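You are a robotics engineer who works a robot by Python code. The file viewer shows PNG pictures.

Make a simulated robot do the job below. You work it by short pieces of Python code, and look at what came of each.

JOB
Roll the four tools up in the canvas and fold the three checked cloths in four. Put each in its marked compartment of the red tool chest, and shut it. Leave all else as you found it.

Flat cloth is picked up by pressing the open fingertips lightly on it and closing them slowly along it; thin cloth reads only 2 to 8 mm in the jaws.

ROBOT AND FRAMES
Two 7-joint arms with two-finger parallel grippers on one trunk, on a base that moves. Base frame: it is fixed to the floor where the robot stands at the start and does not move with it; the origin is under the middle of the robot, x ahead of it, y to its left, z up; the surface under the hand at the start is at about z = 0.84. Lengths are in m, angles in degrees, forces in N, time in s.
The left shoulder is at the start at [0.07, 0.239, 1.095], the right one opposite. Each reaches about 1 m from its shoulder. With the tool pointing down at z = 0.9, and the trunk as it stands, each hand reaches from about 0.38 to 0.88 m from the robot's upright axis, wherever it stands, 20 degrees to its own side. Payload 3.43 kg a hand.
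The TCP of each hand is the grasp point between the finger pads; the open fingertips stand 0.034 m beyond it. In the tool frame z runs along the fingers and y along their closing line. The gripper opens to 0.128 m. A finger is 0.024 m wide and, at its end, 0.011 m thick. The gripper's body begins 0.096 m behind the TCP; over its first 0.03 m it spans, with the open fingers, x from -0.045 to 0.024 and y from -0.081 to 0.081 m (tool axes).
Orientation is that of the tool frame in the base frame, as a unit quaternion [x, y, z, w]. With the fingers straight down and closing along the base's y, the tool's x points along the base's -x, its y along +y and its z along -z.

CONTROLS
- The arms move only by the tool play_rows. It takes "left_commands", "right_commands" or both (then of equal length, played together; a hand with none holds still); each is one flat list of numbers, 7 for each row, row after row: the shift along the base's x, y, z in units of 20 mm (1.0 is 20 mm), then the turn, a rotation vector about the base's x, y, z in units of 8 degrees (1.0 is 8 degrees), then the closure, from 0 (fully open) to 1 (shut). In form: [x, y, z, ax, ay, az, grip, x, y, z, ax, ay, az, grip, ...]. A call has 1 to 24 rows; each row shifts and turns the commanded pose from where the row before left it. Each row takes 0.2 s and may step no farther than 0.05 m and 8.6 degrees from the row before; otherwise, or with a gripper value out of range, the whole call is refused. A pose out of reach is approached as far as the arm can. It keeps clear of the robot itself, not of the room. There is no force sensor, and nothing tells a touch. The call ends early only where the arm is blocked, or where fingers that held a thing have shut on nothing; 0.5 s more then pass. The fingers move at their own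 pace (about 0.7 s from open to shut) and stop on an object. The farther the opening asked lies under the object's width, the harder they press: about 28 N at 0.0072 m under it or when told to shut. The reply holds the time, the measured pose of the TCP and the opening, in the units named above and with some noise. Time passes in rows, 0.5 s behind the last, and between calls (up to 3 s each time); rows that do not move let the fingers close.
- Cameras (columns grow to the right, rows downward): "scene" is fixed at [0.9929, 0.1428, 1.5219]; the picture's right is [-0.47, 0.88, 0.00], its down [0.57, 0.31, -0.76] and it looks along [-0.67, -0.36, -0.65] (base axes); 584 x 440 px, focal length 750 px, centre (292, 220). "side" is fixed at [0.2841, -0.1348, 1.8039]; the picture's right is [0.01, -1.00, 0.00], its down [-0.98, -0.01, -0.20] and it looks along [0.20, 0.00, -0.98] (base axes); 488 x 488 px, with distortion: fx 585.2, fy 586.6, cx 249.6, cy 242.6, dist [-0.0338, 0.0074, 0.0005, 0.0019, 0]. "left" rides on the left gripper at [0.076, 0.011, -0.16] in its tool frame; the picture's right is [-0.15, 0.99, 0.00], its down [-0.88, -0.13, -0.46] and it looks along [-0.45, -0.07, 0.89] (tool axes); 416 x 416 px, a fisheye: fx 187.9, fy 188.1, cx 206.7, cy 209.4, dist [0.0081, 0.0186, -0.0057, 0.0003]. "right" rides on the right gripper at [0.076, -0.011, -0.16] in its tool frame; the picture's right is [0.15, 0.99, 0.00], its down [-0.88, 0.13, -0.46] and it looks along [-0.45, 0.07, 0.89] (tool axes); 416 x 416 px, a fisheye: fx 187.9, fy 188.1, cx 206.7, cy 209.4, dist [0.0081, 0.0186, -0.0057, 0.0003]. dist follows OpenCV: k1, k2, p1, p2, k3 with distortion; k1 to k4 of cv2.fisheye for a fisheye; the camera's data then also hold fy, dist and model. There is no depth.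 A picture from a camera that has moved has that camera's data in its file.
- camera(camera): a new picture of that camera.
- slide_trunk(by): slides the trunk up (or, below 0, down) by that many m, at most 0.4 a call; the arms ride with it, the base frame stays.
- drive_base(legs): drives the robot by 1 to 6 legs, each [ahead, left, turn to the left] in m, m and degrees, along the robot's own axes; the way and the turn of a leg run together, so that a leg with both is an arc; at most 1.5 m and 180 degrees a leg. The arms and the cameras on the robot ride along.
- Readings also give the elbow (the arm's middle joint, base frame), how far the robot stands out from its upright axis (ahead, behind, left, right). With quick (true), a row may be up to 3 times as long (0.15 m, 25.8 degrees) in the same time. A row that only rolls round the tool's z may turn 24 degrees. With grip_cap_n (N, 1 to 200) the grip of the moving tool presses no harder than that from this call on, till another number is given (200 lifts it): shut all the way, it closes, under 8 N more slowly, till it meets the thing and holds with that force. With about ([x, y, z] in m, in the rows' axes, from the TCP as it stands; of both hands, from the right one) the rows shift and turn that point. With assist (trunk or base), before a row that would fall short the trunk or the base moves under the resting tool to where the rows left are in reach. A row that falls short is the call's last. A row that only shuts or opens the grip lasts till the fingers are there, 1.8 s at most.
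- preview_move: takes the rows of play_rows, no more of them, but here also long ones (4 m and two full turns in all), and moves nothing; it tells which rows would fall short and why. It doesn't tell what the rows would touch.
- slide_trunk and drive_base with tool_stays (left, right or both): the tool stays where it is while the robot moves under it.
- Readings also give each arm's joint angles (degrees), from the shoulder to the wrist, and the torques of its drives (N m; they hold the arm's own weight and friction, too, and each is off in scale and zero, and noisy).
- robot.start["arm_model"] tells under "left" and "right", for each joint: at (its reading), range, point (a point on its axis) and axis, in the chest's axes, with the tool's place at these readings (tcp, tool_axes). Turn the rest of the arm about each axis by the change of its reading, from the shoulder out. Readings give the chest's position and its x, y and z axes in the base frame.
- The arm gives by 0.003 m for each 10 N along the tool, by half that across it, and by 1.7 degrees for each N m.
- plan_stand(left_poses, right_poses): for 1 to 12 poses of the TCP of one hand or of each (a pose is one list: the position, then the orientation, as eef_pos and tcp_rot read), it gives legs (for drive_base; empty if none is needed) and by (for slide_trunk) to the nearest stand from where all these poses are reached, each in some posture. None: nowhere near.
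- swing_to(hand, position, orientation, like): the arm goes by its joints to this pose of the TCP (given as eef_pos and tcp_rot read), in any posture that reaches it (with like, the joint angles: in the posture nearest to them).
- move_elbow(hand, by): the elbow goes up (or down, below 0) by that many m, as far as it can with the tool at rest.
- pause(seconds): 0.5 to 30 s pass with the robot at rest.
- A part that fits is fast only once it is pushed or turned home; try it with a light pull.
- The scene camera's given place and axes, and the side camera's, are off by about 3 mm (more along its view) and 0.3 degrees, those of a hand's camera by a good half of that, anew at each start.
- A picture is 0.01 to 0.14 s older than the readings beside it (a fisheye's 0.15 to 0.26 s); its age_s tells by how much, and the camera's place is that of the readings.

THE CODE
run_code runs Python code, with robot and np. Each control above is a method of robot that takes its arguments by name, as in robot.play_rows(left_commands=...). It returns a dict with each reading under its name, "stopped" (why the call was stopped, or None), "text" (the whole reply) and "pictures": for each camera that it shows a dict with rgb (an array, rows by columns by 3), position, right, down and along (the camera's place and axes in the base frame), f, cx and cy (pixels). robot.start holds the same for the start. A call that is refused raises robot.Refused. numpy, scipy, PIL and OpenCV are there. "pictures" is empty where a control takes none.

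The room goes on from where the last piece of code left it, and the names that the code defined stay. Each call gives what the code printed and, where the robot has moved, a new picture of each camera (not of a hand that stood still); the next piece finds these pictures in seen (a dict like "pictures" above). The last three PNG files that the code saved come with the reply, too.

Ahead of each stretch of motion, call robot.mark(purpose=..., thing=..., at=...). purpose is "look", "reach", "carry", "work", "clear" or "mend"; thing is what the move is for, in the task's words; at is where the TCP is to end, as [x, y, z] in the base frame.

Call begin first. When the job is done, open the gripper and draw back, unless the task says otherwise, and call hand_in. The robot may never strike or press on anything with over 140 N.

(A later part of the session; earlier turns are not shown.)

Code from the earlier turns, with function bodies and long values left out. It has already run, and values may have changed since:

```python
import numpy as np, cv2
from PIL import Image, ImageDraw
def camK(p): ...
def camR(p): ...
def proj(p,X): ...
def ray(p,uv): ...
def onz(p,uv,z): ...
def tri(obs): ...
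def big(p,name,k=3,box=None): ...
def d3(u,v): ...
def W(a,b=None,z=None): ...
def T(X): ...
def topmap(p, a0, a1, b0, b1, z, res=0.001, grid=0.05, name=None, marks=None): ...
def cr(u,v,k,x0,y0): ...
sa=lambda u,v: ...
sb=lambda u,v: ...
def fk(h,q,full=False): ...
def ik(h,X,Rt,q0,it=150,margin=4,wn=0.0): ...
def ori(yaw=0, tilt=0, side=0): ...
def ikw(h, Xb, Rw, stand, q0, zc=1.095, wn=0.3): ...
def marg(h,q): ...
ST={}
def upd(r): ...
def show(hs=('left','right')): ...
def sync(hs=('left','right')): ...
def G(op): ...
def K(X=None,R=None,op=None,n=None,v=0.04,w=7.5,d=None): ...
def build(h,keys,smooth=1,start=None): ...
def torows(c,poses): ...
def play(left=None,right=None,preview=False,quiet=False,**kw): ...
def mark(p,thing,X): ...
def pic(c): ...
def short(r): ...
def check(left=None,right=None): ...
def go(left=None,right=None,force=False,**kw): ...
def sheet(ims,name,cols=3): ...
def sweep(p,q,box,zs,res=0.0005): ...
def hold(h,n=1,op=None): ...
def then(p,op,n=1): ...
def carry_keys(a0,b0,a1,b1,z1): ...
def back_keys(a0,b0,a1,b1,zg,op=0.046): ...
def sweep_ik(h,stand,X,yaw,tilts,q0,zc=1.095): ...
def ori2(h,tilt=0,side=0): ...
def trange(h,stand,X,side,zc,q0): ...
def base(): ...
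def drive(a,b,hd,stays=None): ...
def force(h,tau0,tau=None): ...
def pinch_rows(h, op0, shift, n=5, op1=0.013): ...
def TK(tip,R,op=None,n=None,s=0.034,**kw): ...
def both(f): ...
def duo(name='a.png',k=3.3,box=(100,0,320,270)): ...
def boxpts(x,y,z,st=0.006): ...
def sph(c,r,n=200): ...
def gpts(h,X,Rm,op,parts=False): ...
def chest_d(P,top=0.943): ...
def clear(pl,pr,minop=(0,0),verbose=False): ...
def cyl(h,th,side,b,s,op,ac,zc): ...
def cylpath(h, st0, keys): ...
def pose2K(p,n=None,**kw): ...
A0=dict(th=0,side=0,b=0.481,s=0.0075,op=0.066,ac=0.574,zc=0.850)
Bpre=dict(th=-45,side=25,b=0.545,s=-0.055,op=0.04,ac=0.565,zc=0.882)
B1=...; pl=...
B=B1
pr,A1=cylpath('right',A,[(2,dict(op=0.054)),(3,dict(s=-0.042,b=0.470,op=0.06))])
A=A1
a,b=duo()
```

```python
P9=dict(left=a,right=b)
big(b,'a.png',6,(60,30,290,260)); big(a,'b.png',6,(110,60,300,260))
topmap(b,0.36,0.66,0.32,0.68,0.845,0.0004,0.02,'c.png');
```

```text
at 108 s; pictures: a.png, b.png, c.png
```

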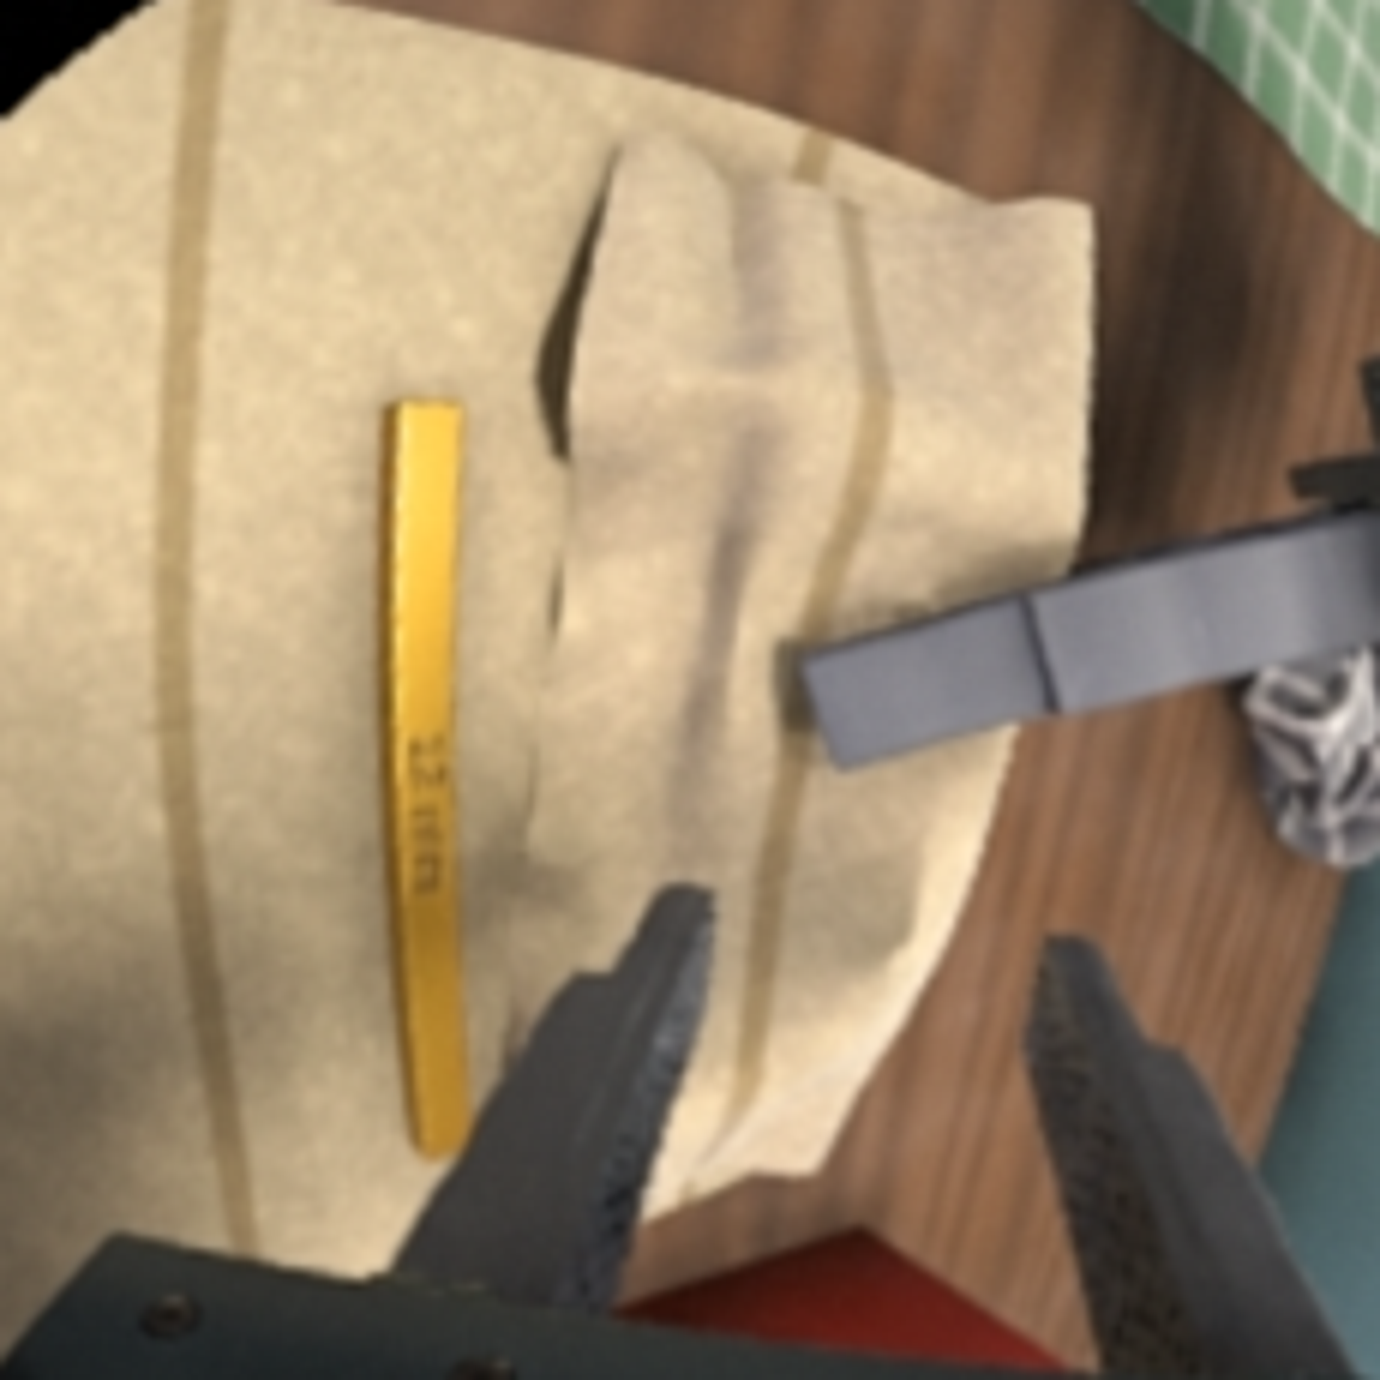

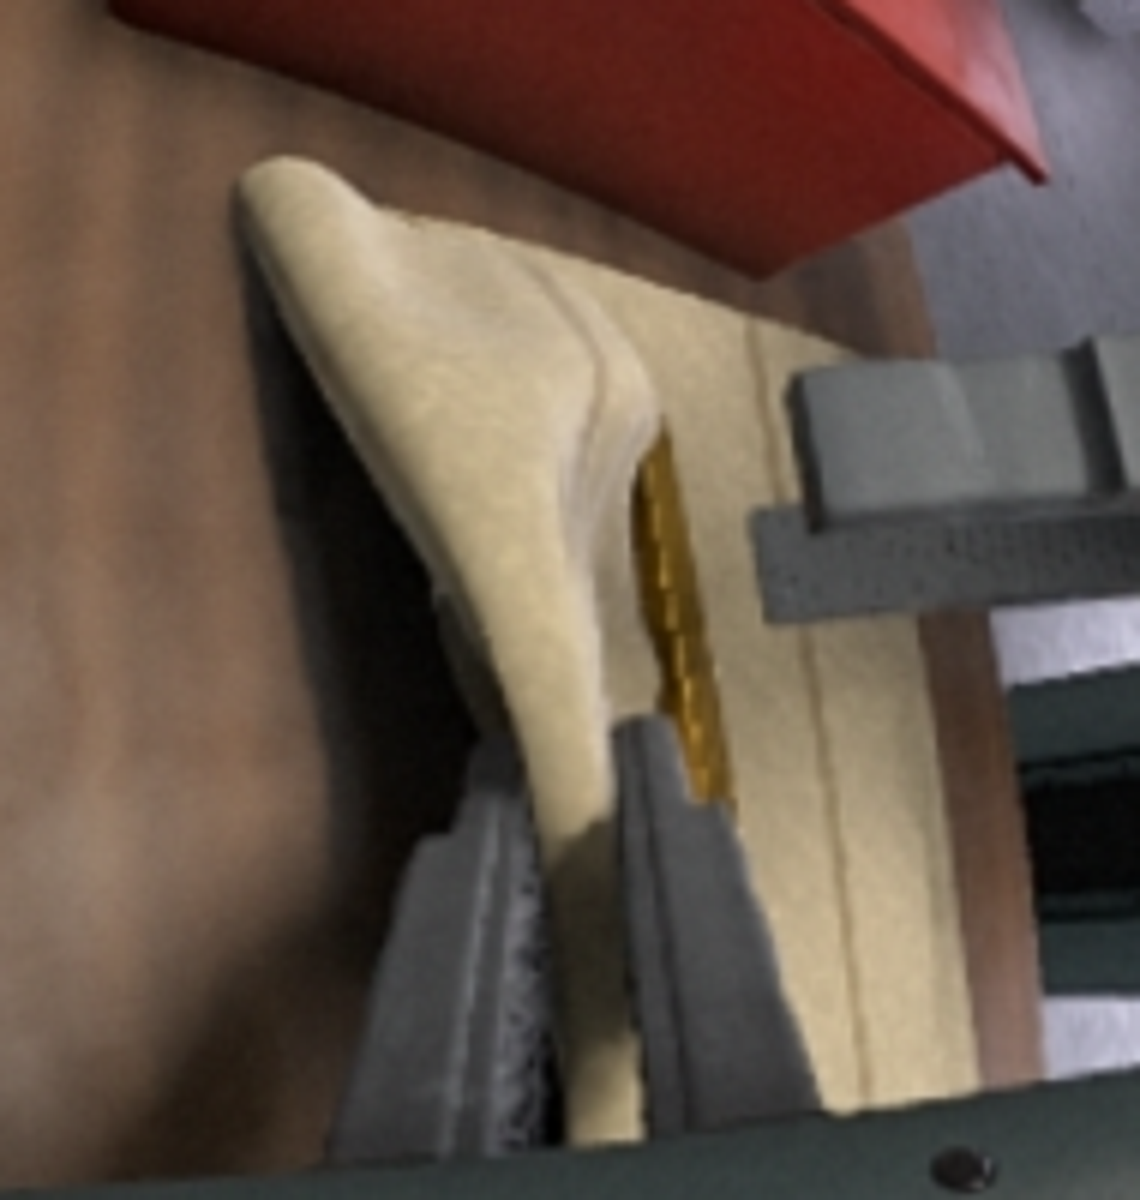

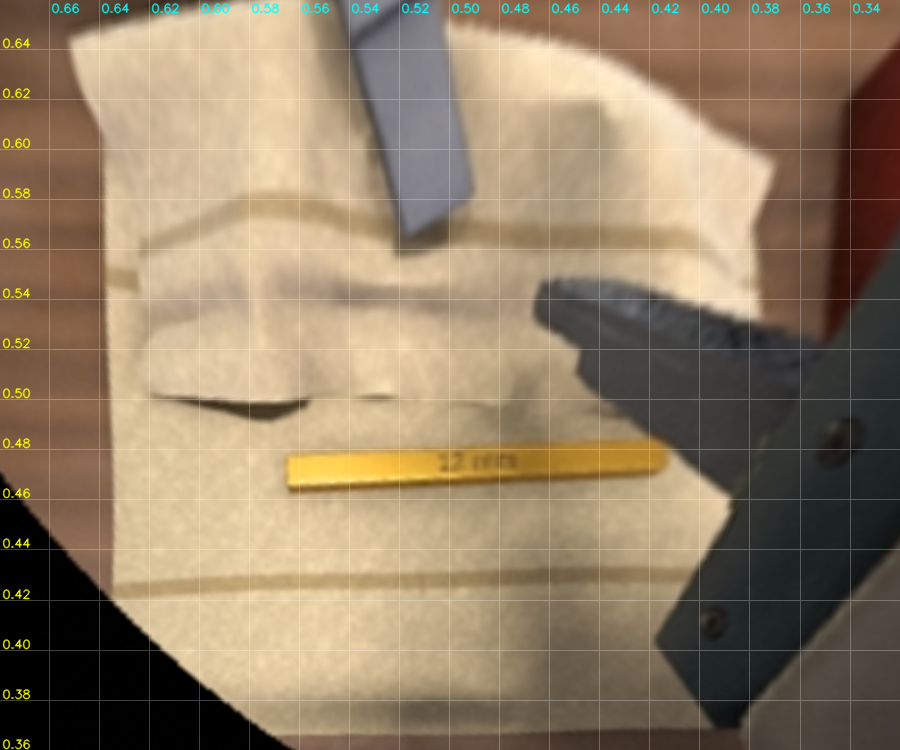

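```python
R55=ori2('left',-52,25)
pl=build('left',[TK((0.570,0.512,0.865),ori2('left',-49,25),n=2),TK((0.585,0.512,0.861),R55,n=2)])
pl+=build('left',[TK((0.585,0.512,0.866),R55,0.026,n=1)],0,start=dict(X=pl[-1][0],R=pl[-1][1],g=1.0))
pl+=build('left',[TK((0.625,0.53,0.888),ori2('left',-46,25),0.03,n=3),TK((0.63,0.62,0.94),ori2('left',-12,8),0.04,n=5)],1,start=dict(X=pl[-1][0],R=pl[-1][1],g=pl[-1][2]))
pr=hold('right',6)+build('right',[TK((0.53,0.42,0.95),ori2('right',8,0),0.04,n=6)])
clear(pl,pr,(0.013,0))
mark('mend','tools in the canvas',T(pl[-1][0]))
go(pl,pr)
a,b=duo()
sheet([topmap(p,0.34,0.68,0.33,0.67,0.848,0.0005,0.02) for p in (a,b)],'b.png',2)
```

```text
rows 15 min mm [finger-finger, body, ltip, rtip, lbody, rbody, chest] [ 40.  93.   4.  43.  27. 110.  62.] at [ 0  0  5  0  4  0 12]
t 111.4 stopped None base [-0.016  0.557] 0.6 zc 1.0959
left [0.6359 0.6247 0.9738] z [-0.21  -0.141 -0.967] y [-0.977 -0.     0.213] op 0.0397 q [ 109.   18. -108.   75.  -55.   86.  -38.] tau [30.5  0.8  9.  -2.9  0.4  0.  -0.1] el [0.45 0.91 1.23]
right [0.5249 0.4208 0.9837] z [ 0.138  0.001 -0.99 ] y [ 0.99  -0.003  0.138] op 0.0397 q [ 130.   31. -121.  118.  -71.   67.  -14.] tau [21.1 -4.2  7.7 -3.   0.   0.1  0. ] el [0.37 0.12 1.33]
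  err left [-1.1 -0.   0.9] mm [-0.1  0.3  0. ]
  err right [-0.4  0.8  0. ] mm [ 0.1  0.1 -0.1]
at 111 s; pictures: scene, right, left, side, a.png, b.png
```

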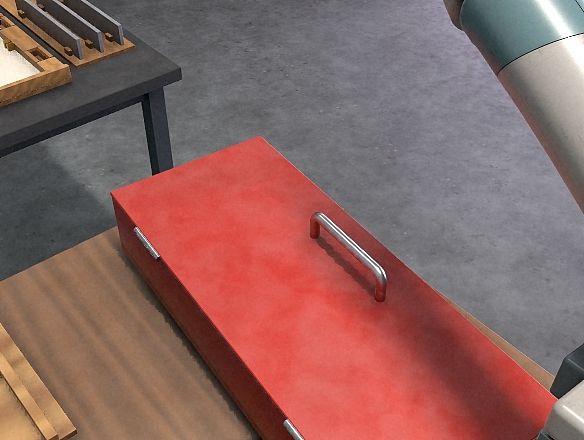

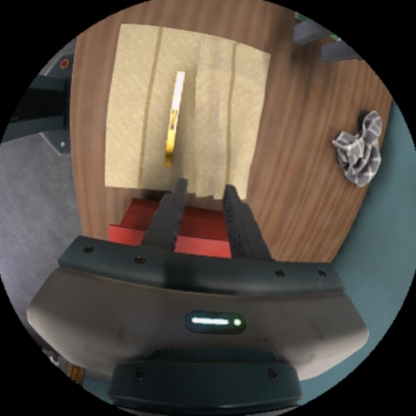

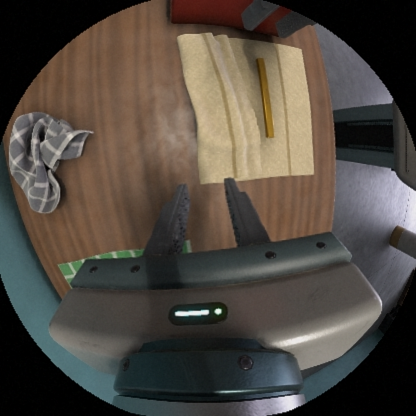

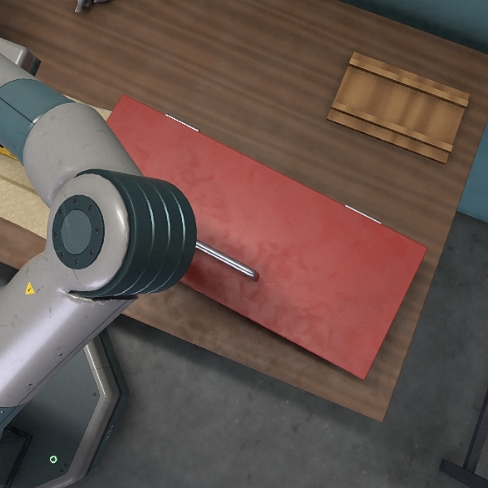

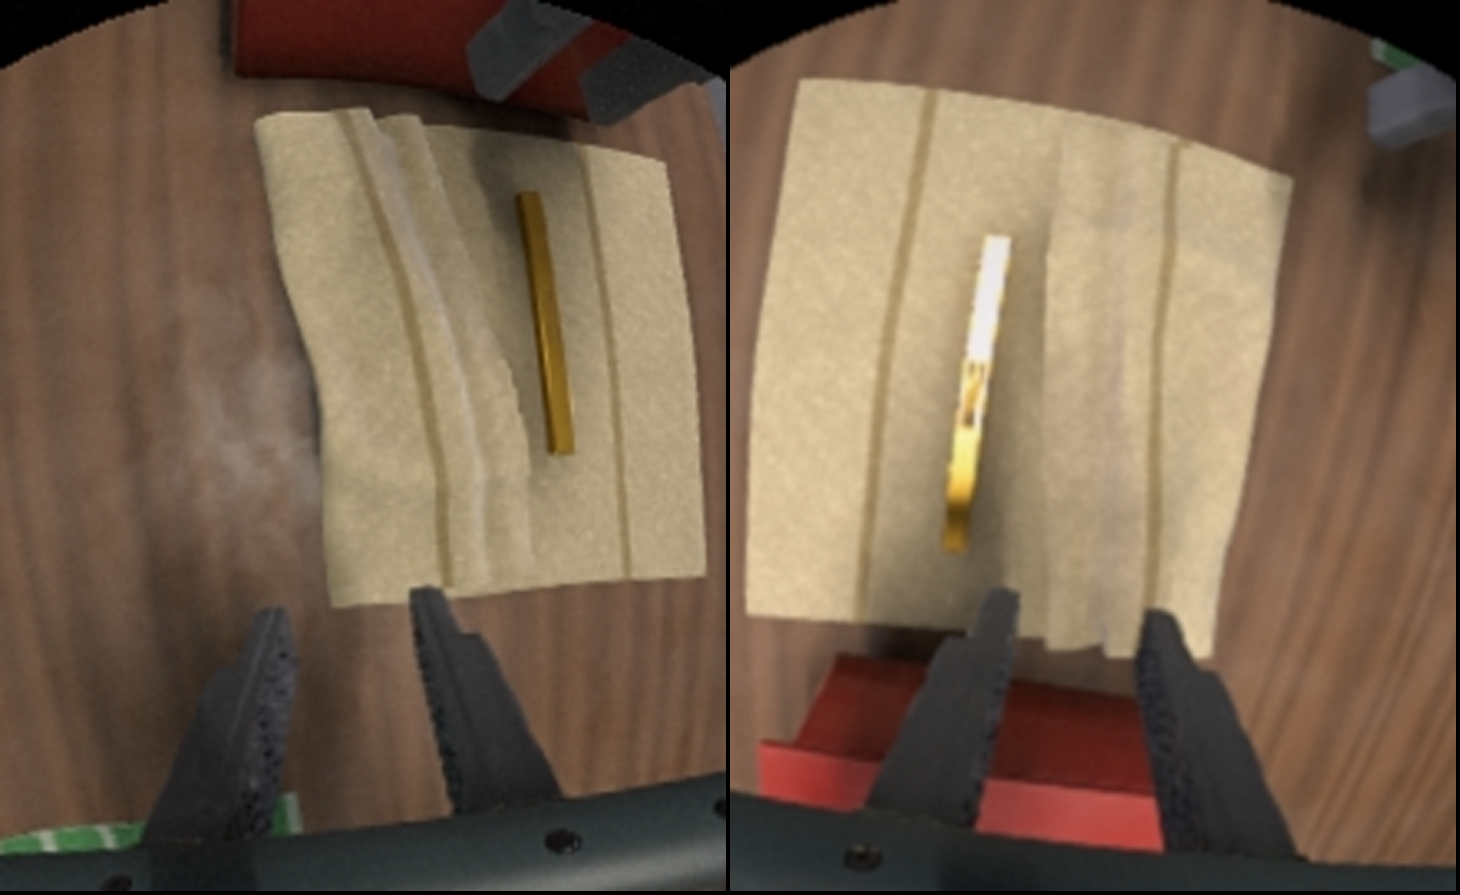

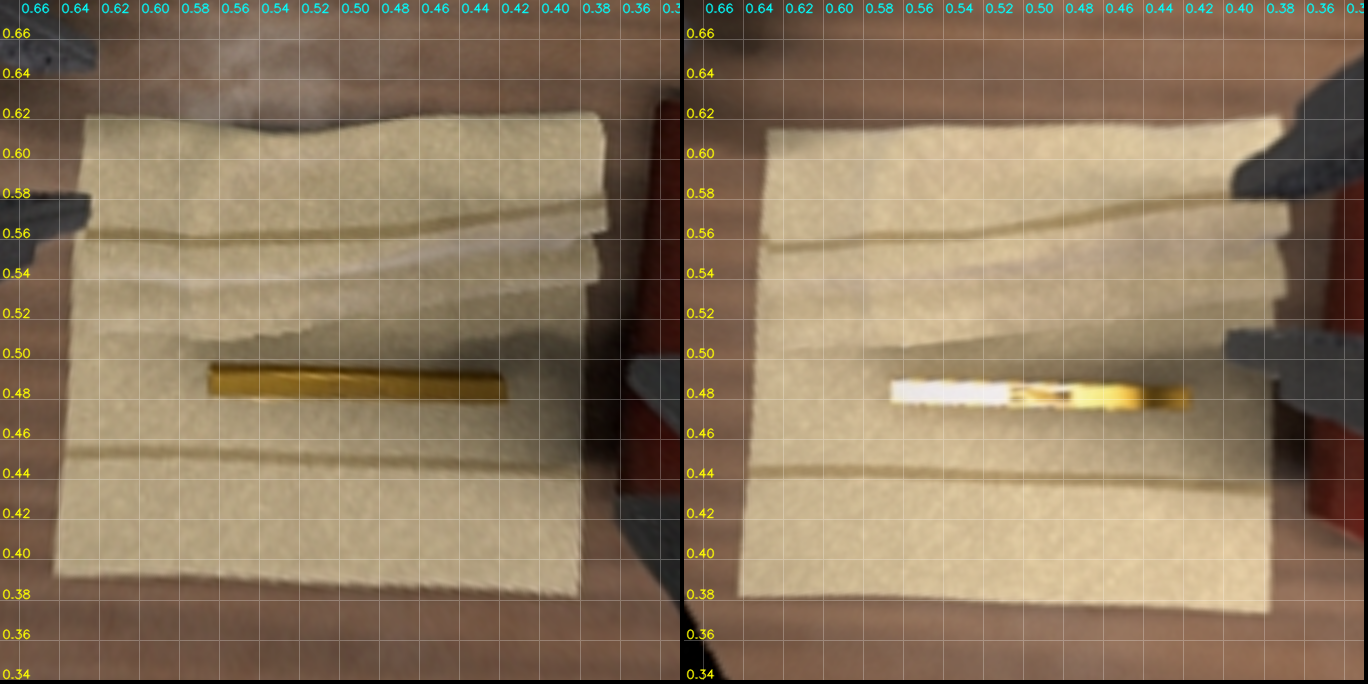

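```python
mark('mend','canvas',(0.538,0.392,0.8745))
pl=build('left',[K((0.535,0.614,0.91),ori(90),0.04,n=4),K((0.528,0.614,0.882),n=2),K((0.528,0.614,0.8738),n=2)])
pr=build('right',[K((0.553,0.392,0.91),ori(-90),0.04,n=4),K((0.556,0.392,0.882),n=2),K((0.556,0.392,0.8745),n=2)])
clear(pl,pr)
go(pl,pr)
a,b=duo()
```

```text
rows 9 min mm [finger-finger, body, ltip, rtip, lbody, rbody, chest] [181.   4.  -0.   1. 130. 131.  28.] at [0 3 8 8 8 8 8]
t 113.8 stopped None base [-0.016  0.557] 0.6 zc 1.0948
left [0.5271 0.614  0.8758] z [-0.002  0.001 -1.   ] y [-1.     0.     0.002] op 0.0397 q [ 113.   19. -117.  109.  -74.   66.  -10.] tau [25.8  2.1  8.6 -1.8 -0.2  0.  -0. ] el [0.44 0.92 1.24]
right [0.5553 0.3929 0.8756] z [ 0.004  0.002 -1.   ] y [ 1.    -0.003  0.004] op 0.0397 q [ 118.   32. -126.  110.  -74.   64.  -22.] tau [22.3 -2.9  7.6 -2.   0.3  0.1  0. ] el [0.41 0.12 1.25]
  err left [-0.9 -0.   2. ] mm [ 0.1  0.1 -0. ]
  err right [-0.7  0.9  1.1] mm [ 0.1 -0.2 -0.2]
at 114 s; pictures: scene, right, left, side, a.png
```

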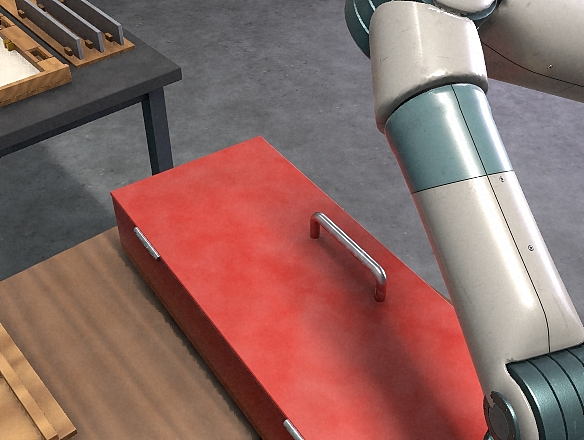

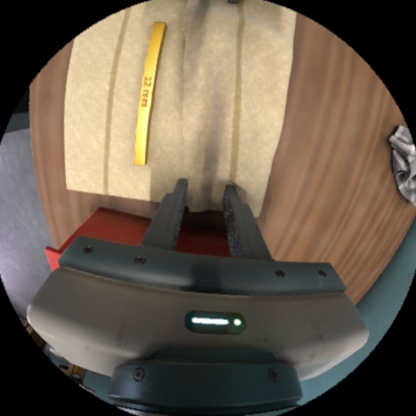

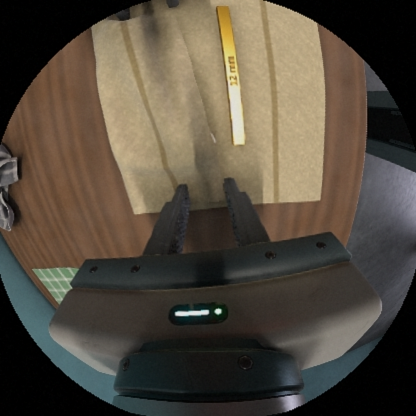

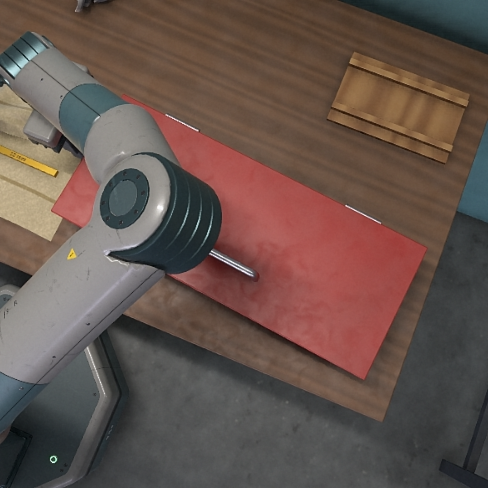

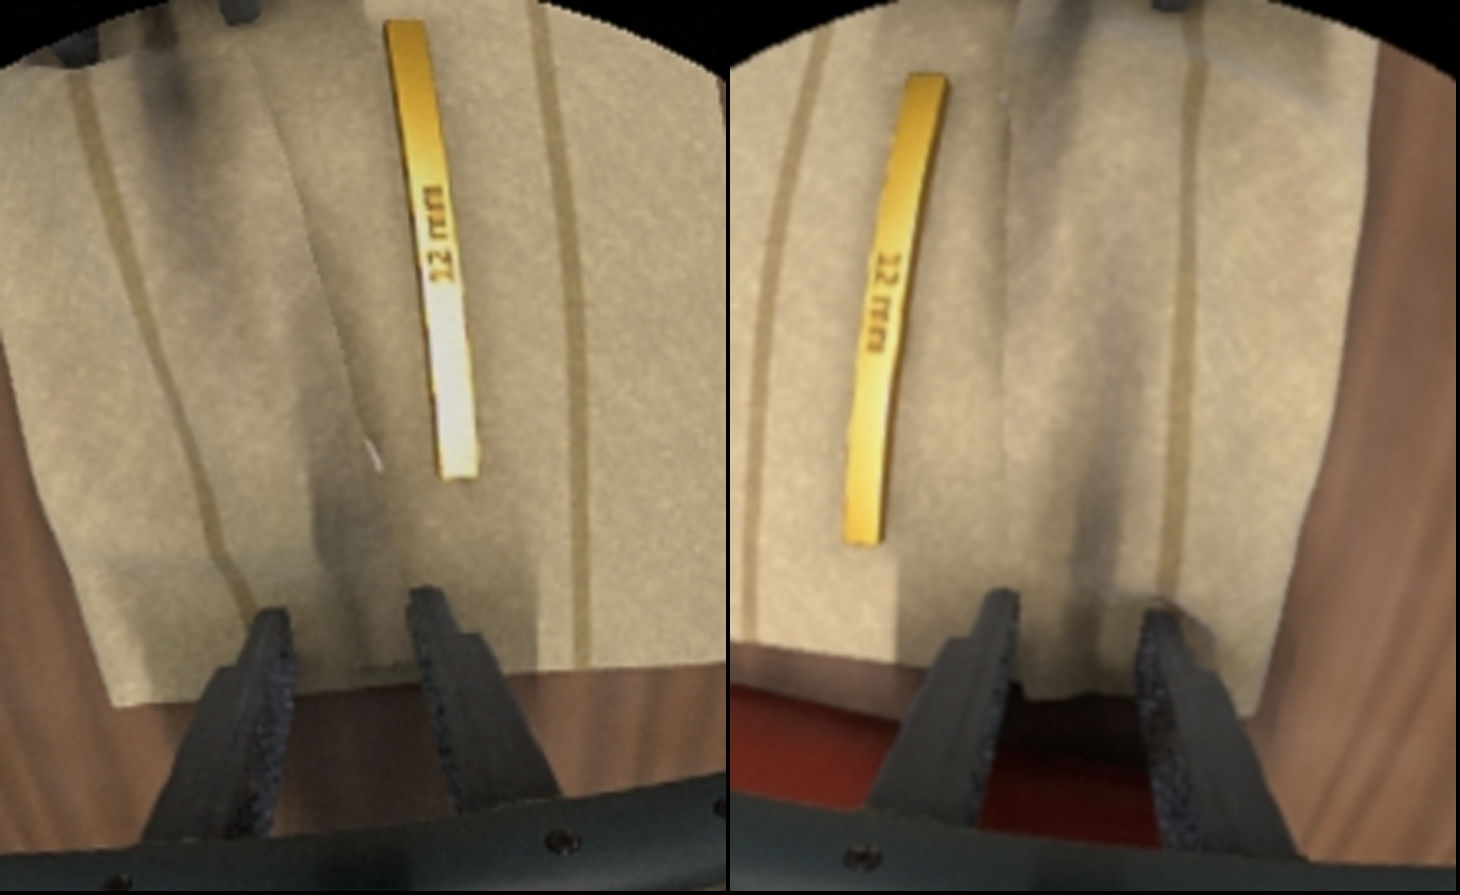

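```python
pl=pinch_rows('left',0.04,(-0.018,0,0.0008)); pr=pinch_rows('right',0.04,(-0.018,0,0.0005))
go(pl+[pl[-1]],pr+[pr[-1]])
a,b=duo()
```

```text
t 115.6 stopped None base [-0.016  0.557] 0.6 zc 1.0948
left [0.5091 0.6139 0.8763] z [ 0.004  0.002 -1.   ] y [-1.    -0.001 -0.004] op 0.0027 q [ 114.   20. -117.  112.  -75.   65.   -6.] tau [26.2  1.5  8.8 -1.   0.2  0.1  0.1] el [0.44 0.92 1.25]
right [0.5378 0.3932 0.8758] z [ 0.002  0.003 -1.   ] y [ 1.    -0.003  0.002] op 0.0027 q [ 118.   32. -126.  114.  -75.   63.  -19.] tau [21.5 -2.9  7.3 -1.2  0.3  0.2 -0. ] el [0.4  0.12 1.26]
  err left [-0.9 -0.1  1.7] mm [ 0.1 -0.2  0.1]
  err right [-0.2  1.2  0.8] mm [ 0.2 -0.1 -0.2]
at 116 s; pictures: scene, right, left, side, a.png
```

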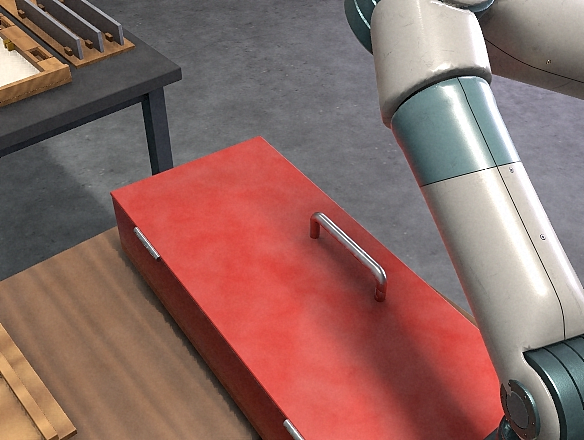

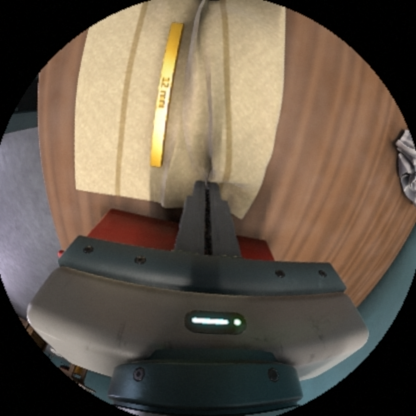

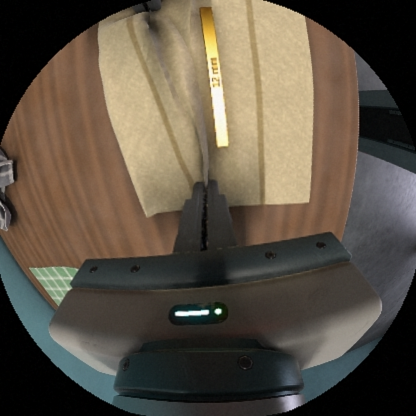

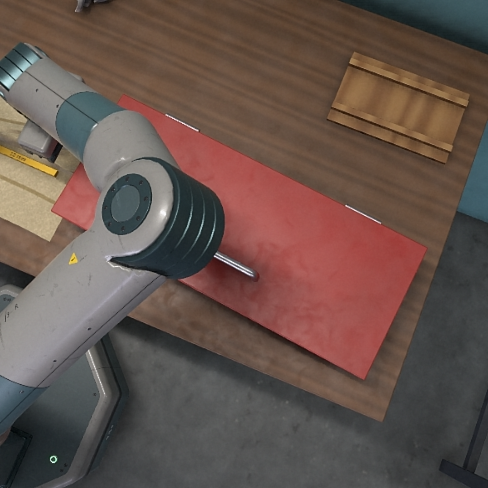

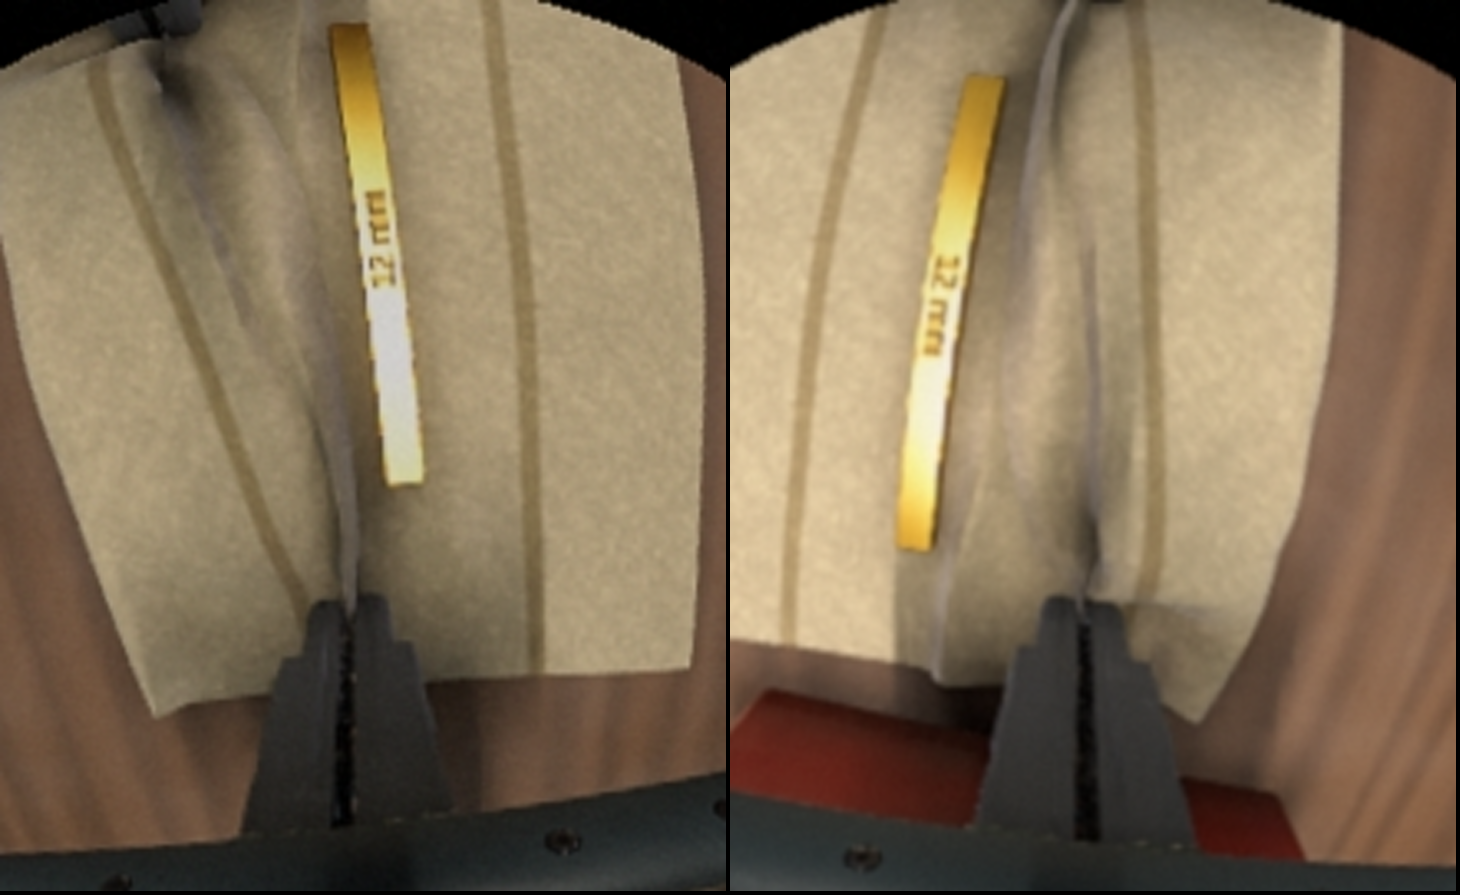

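```python
pl=build('left',[TK((0.518,0.614,0.872),ori2('left',-4),n=3)])
pr=build('right',[TK((0.543,0.392,0.868),ori2('right',-4),n=3)])
go(pl,pr)
a,b=duo()
```

```text
t 116.8 stopped None base [-0.016  0.557] 0.6 zc 1.0949
left [0.5192 0.6141 0.9067] z [-0.068  0.003 -0.998] y [-0.998 -0.003  0.068] op 0.0027 q [ 115.   20. -115.  107.  -67.   70.  -13.] tau [27.4  0.9  8.3 -2.9  0.1  0.1 -0.1] el [0.43 0.92 1.25]
right [0.5453 0.3928 0.9019] z [-0.071  0.005 -0.997] y [ 0.997 -0.002 -0.071] op 0.0027 q [ 119.   32. -124.  109.  -67.   69.  -25.] tau [22.9 -3.5  8.3 -2.7  0.3  0.3 -0. ] el [0.4  0.12 1.26]
  err left [-1.2  0.1  0.8] mm [ 0.2 -0.1  0.1]
  err right [-0.1  0.8 -0. ] mm [ 0.3  0.1 -0.1]
at 117 s; pictures: scene, right, left, side, a.png
```

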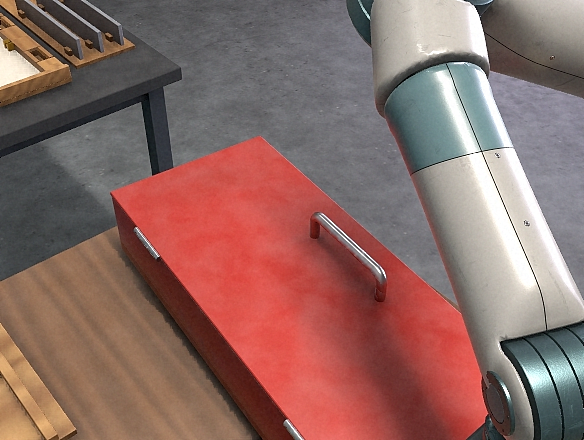

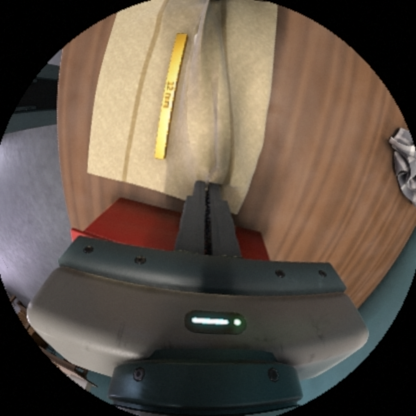

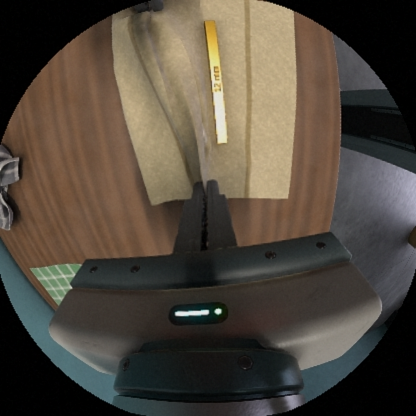

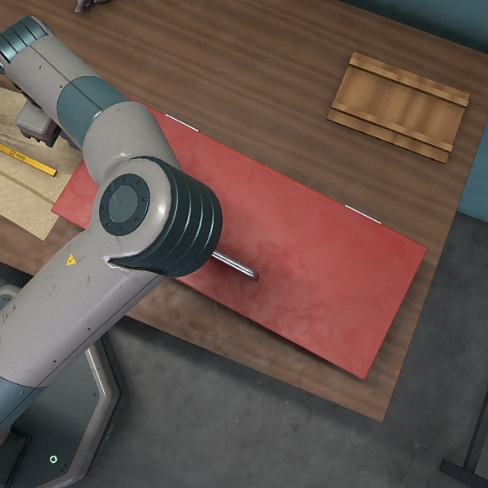

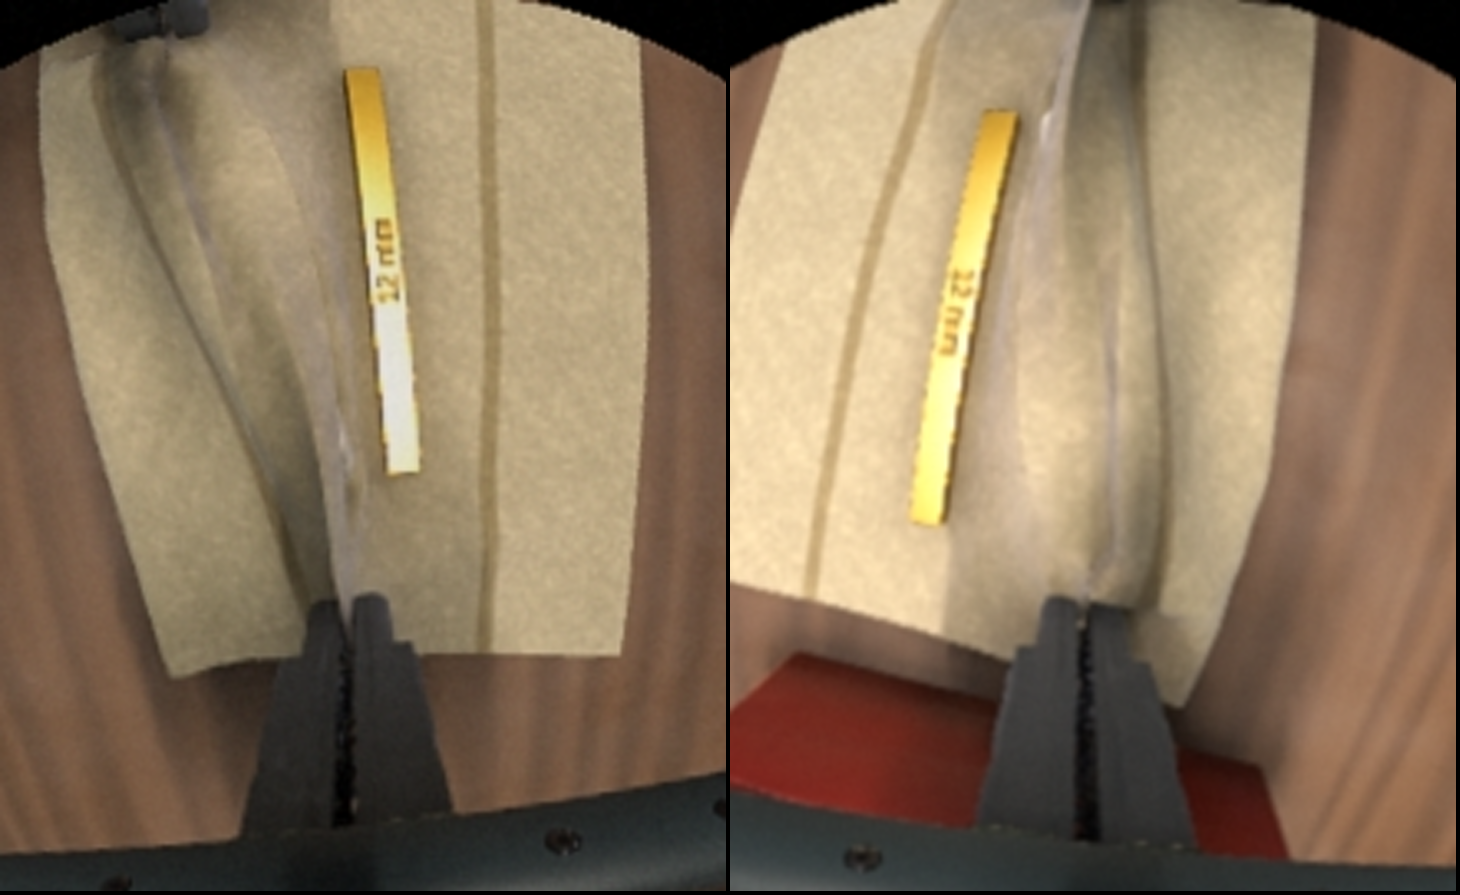

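```python
pl=build('left',[TK((0.505,0.616,0.848),ori2('left',0),n=2)],0); pr=build('right',[TK((0.530,0.390,0.848),ori2('right',0),n=2)],0)
def cont(p): return dict(X=p[-1][0],R=p[-1][1],g=p[-1][2])
pl+=build('left',[TK((0.505,0.616,0.850),ori2('left',0),0.03,n=1),TK((0.515,0.62,0.885),ori2('left',0),0.04,n=2),TK((0.56,0.66,0.93),ori(62),0.045,n=4)],1,cont(pl))
pr+=build('right',[TK((0.530,0.390,0.850),ori2('right',0),0.03,n=1),TK((0.53,0.39,0.885),ori2('right',0),0.04,n=2),TK((0.50,0.40,0.95),ori2('right',8),0.04,n=4)],1,cont(pr))
clear(pl,pr)
mark('mend','canvas',T(pl[-1][0]))
go(pl,pr)
a,b=duo()
sheet([topmap(p,0.34,0.68,0.33,0.67,0.848,0.0005,0.02) for p in (a,b)],'b.png',2)
```

```text
rows 10 min mm [finger-finger, body, ltip, rtip, lbody, rbody, chest] [200.   9.   8.   8. 138. 138.  31.] at [0 0 1 1 1 1 4]
t 119.5 stopped None base [-0.016  0.557] 0.6 zc 1.0949
left [0.5594 0.6601 0.9654] z [-0.001  0.004 -1.   ] y [-0.883  0.47   0.003] op 0.0454 q [ 117.   26. -110.  103.  -68.   78.  -48.] tau [26.8 -1.2  8.  -2.5 -0.  -0.1 -0.1] el [0.41 0.96 1.26]
right [0.4943 0.4011 0.9842] z [ 0.138 -0.002 -0.99 ] y [0.99  0.    0.138] op 0.0399 q [ 132.   34. -122.  124.  -72.   67.  -12.] tau [18.8 -4.   7.7 -3.6  0.   0.1 -0. ] el [0.35 0.1  1.33]
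  err left [-0.6  0.1  1.4] mm [ 0.2  0.1 -0. ]
  err right [-1.   1.1  0.5] mm [-0.1  0.   0. ]
at 120 s; pictures: scene, right, left, side, a.png, b.png
```

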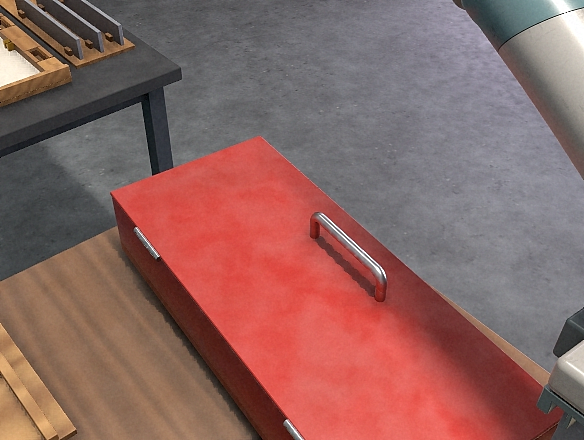

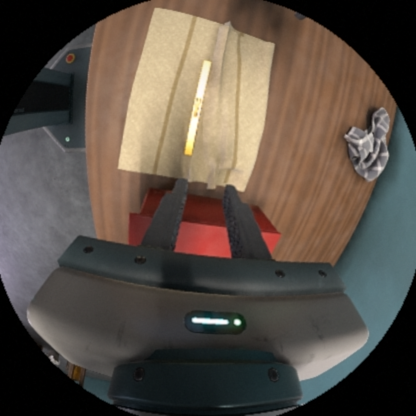

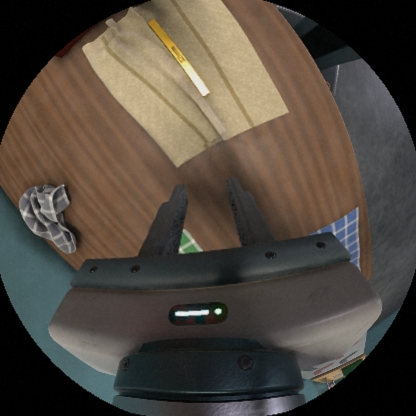

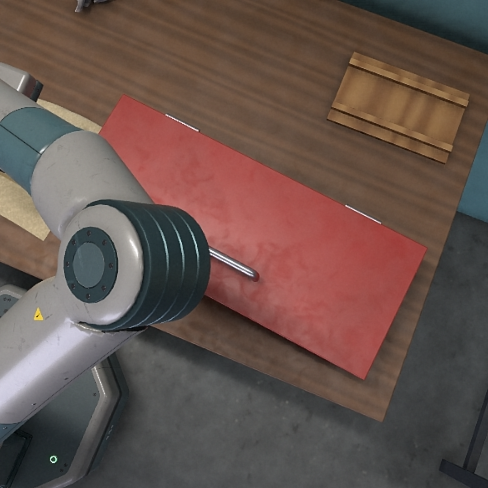

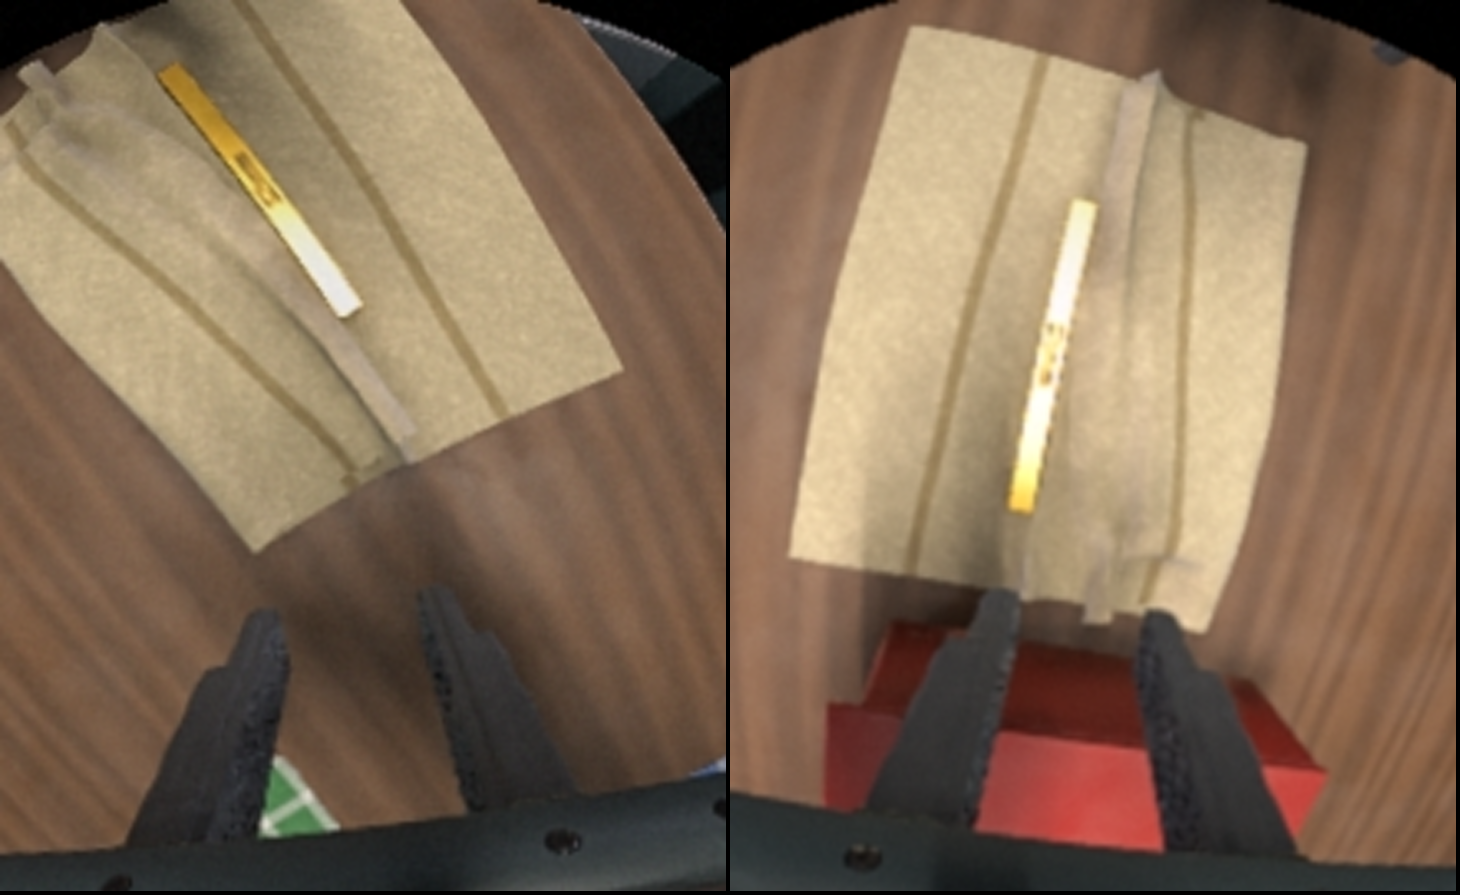

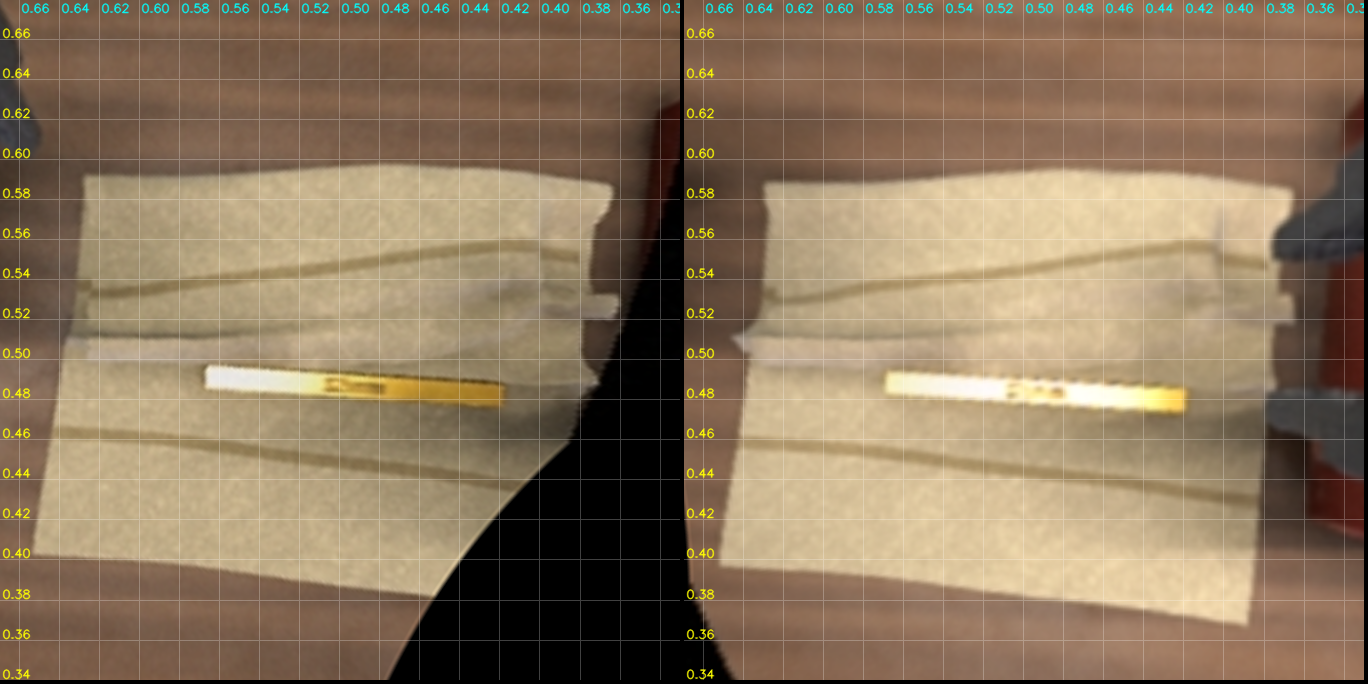

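```python
lib10=r'''
import matplotlib
def stereo(ps,box,zs,res=0.001,win=7,s1=0.8,s2=3):
    best=None; vol=[]
    for z in zs:
        Is=[]
        for p in ps:
            I=topmap(p,*box,z,res,0).astype(np.float32).mean(2); I=np.log(I+10)
            I=cv2.GaussianBlur(I,(0,0),s1)-cv2.GaussianBlur(I,(0,0),s2); Is.append(I)
        g=lambda x:cv2.GaussianBlur(x,(0,0),win)
        c=0;k=0
        for i in range(len(Is)):
            for j in range(i):
                c=c+g(Is[i]*Is[j])/np.sqrt(g(Is[i]**2)*g(Is[j]**2)+1e-12); k+=1
        vol.append(c/k)
    vol=np.array(vol); return np.array(zs)[vol.argmax(0)],vol.max(0)
def zimg(Z,C,box,res,z0,z1,cmin=0.3,k=3,grid=0.02):
    im=cv2.applyColorMap(np.clip((Z-z0)/(z1-z0)*255,0,255).astype(np.uint8),cv2.COLORMAP_JET)[...,::-1].copy(); im[C<cmin]=0
    im=cv2.resize(im,None,fx=k,fy=k,interpolation=cv2.INTER_NEAREST); a0,a1,b0,b1=box; r=res/k
    for a in np.arange(np.ceil(a0/grid-1e-6)*grid,a1,grid):
        y=int((a1-a)/r); cv2.line(im,(0,y),(im.shape[1],y),(90,90,90),1); cv2.putText(im,f'{a:.2f}',(2,y-2),0,0.4,(255,255,255),1)
    for b in np.arange(np.ceil(b0/grid-1e-6)*grid,b1,grid):
        x=int((b1-b)/r); cv2.line(im,(x,0),(x,im.shape[0]),(90,90,90),1); cv2.putText(im,f'{b:.2f}',(x+2,12),0,0.4,(255,255,255),1)
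    return im
'''.replace('import matplotlib\n','')
open('lib.py','a').write(lib10); exec(lib10)
def avgpic(c,n=4):
    ps=[pic(c) for i in range(n)]; p=dict(ps[0]); p['rgb']=np.mean([q['rgb'].astype(np.float32) for q in ps],0).round().astype(np.uint8); return p
a=avgpic('left'); b=avgpic('right')
box=(0.38,0.62,0.36,0.66)
Z,C=stereo([a,b],box,np.arange(0.835,0.875,0.001))
Image.fromarray(zimg(Z,C,box,0.001,0.835,0.865,0.25,4)).save('a.png')
for bb_ in (0.56,0.52,0.48,0.44):
    print(bb_,[(round(x,3),round(float(Z[int((0.62-x)/.001),int((0.66-bb_)/.001)]),3),round(float(C[int((0.62-x)/.001),int((0.66-bb_)/.001)]),1)) for x in np.arange(0.5,0.595,0.01).tolist()])
print(ST['r']['time_s'], robot.camera(camera='side').get('time_s'))
```

```text
0.56 [(0.5, 0.835, 0.5), (0.51, 0.845, 0.8), (0.52, 0.845, 0.8), (0.53, 0.84, 0.9), (0.54, 0.839, 1.0), (0.55, 0.839, 0.9), (0.56, 0.836, 0.5), (0.57, 0.848, 0.1), (0.58, 0.835, 0.7), (0.59, 0.835, 0.9)]
0.52 [(0.5, 0.835, 0.8), (0.51, 0.842, 0.7), (0.52, 0.842, 0.7), (0.53, 0.84, 0.7), (0.54, 0.84, 0.9), (0.55, 0.84, 0.9), (0.56, 0.838, 0.7), (0.57, 0.849, 0.2), (0.58, 0.837, 0.6), (0.59, 0.836, 0.9)]
0.48 [(0.5, 0.835, 0.7), (0.51, 0.836, 0.5), (0.52, 0.837, 0.4), (0.53, 0.841, 0.4), (0.54, 0.843, 0.9), (0.55, 0.843, 0.9), (0.56, 0.843, 0.8), (0.57, 0.849, 0.3), (0.58, 0.841, 0.4), (0.59, 0.835, 0.9)]
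0.44 [(0.5, 0.839, 0.7), (0.51, 0.839, 0.4), (0.52, 0.848, 0.2), (0.53, 0.848, 0.3), (0.54, 0.844, 0.7), (0.55, 0.844, 0.9), (0.56, 0.844, 0.9), (0.57, 0.843, 0.8), (0.58, 0.839, 0.6), (0.59, 0.835, 0.9)]
119.5 None
at 120 s; pictures: a.png
```

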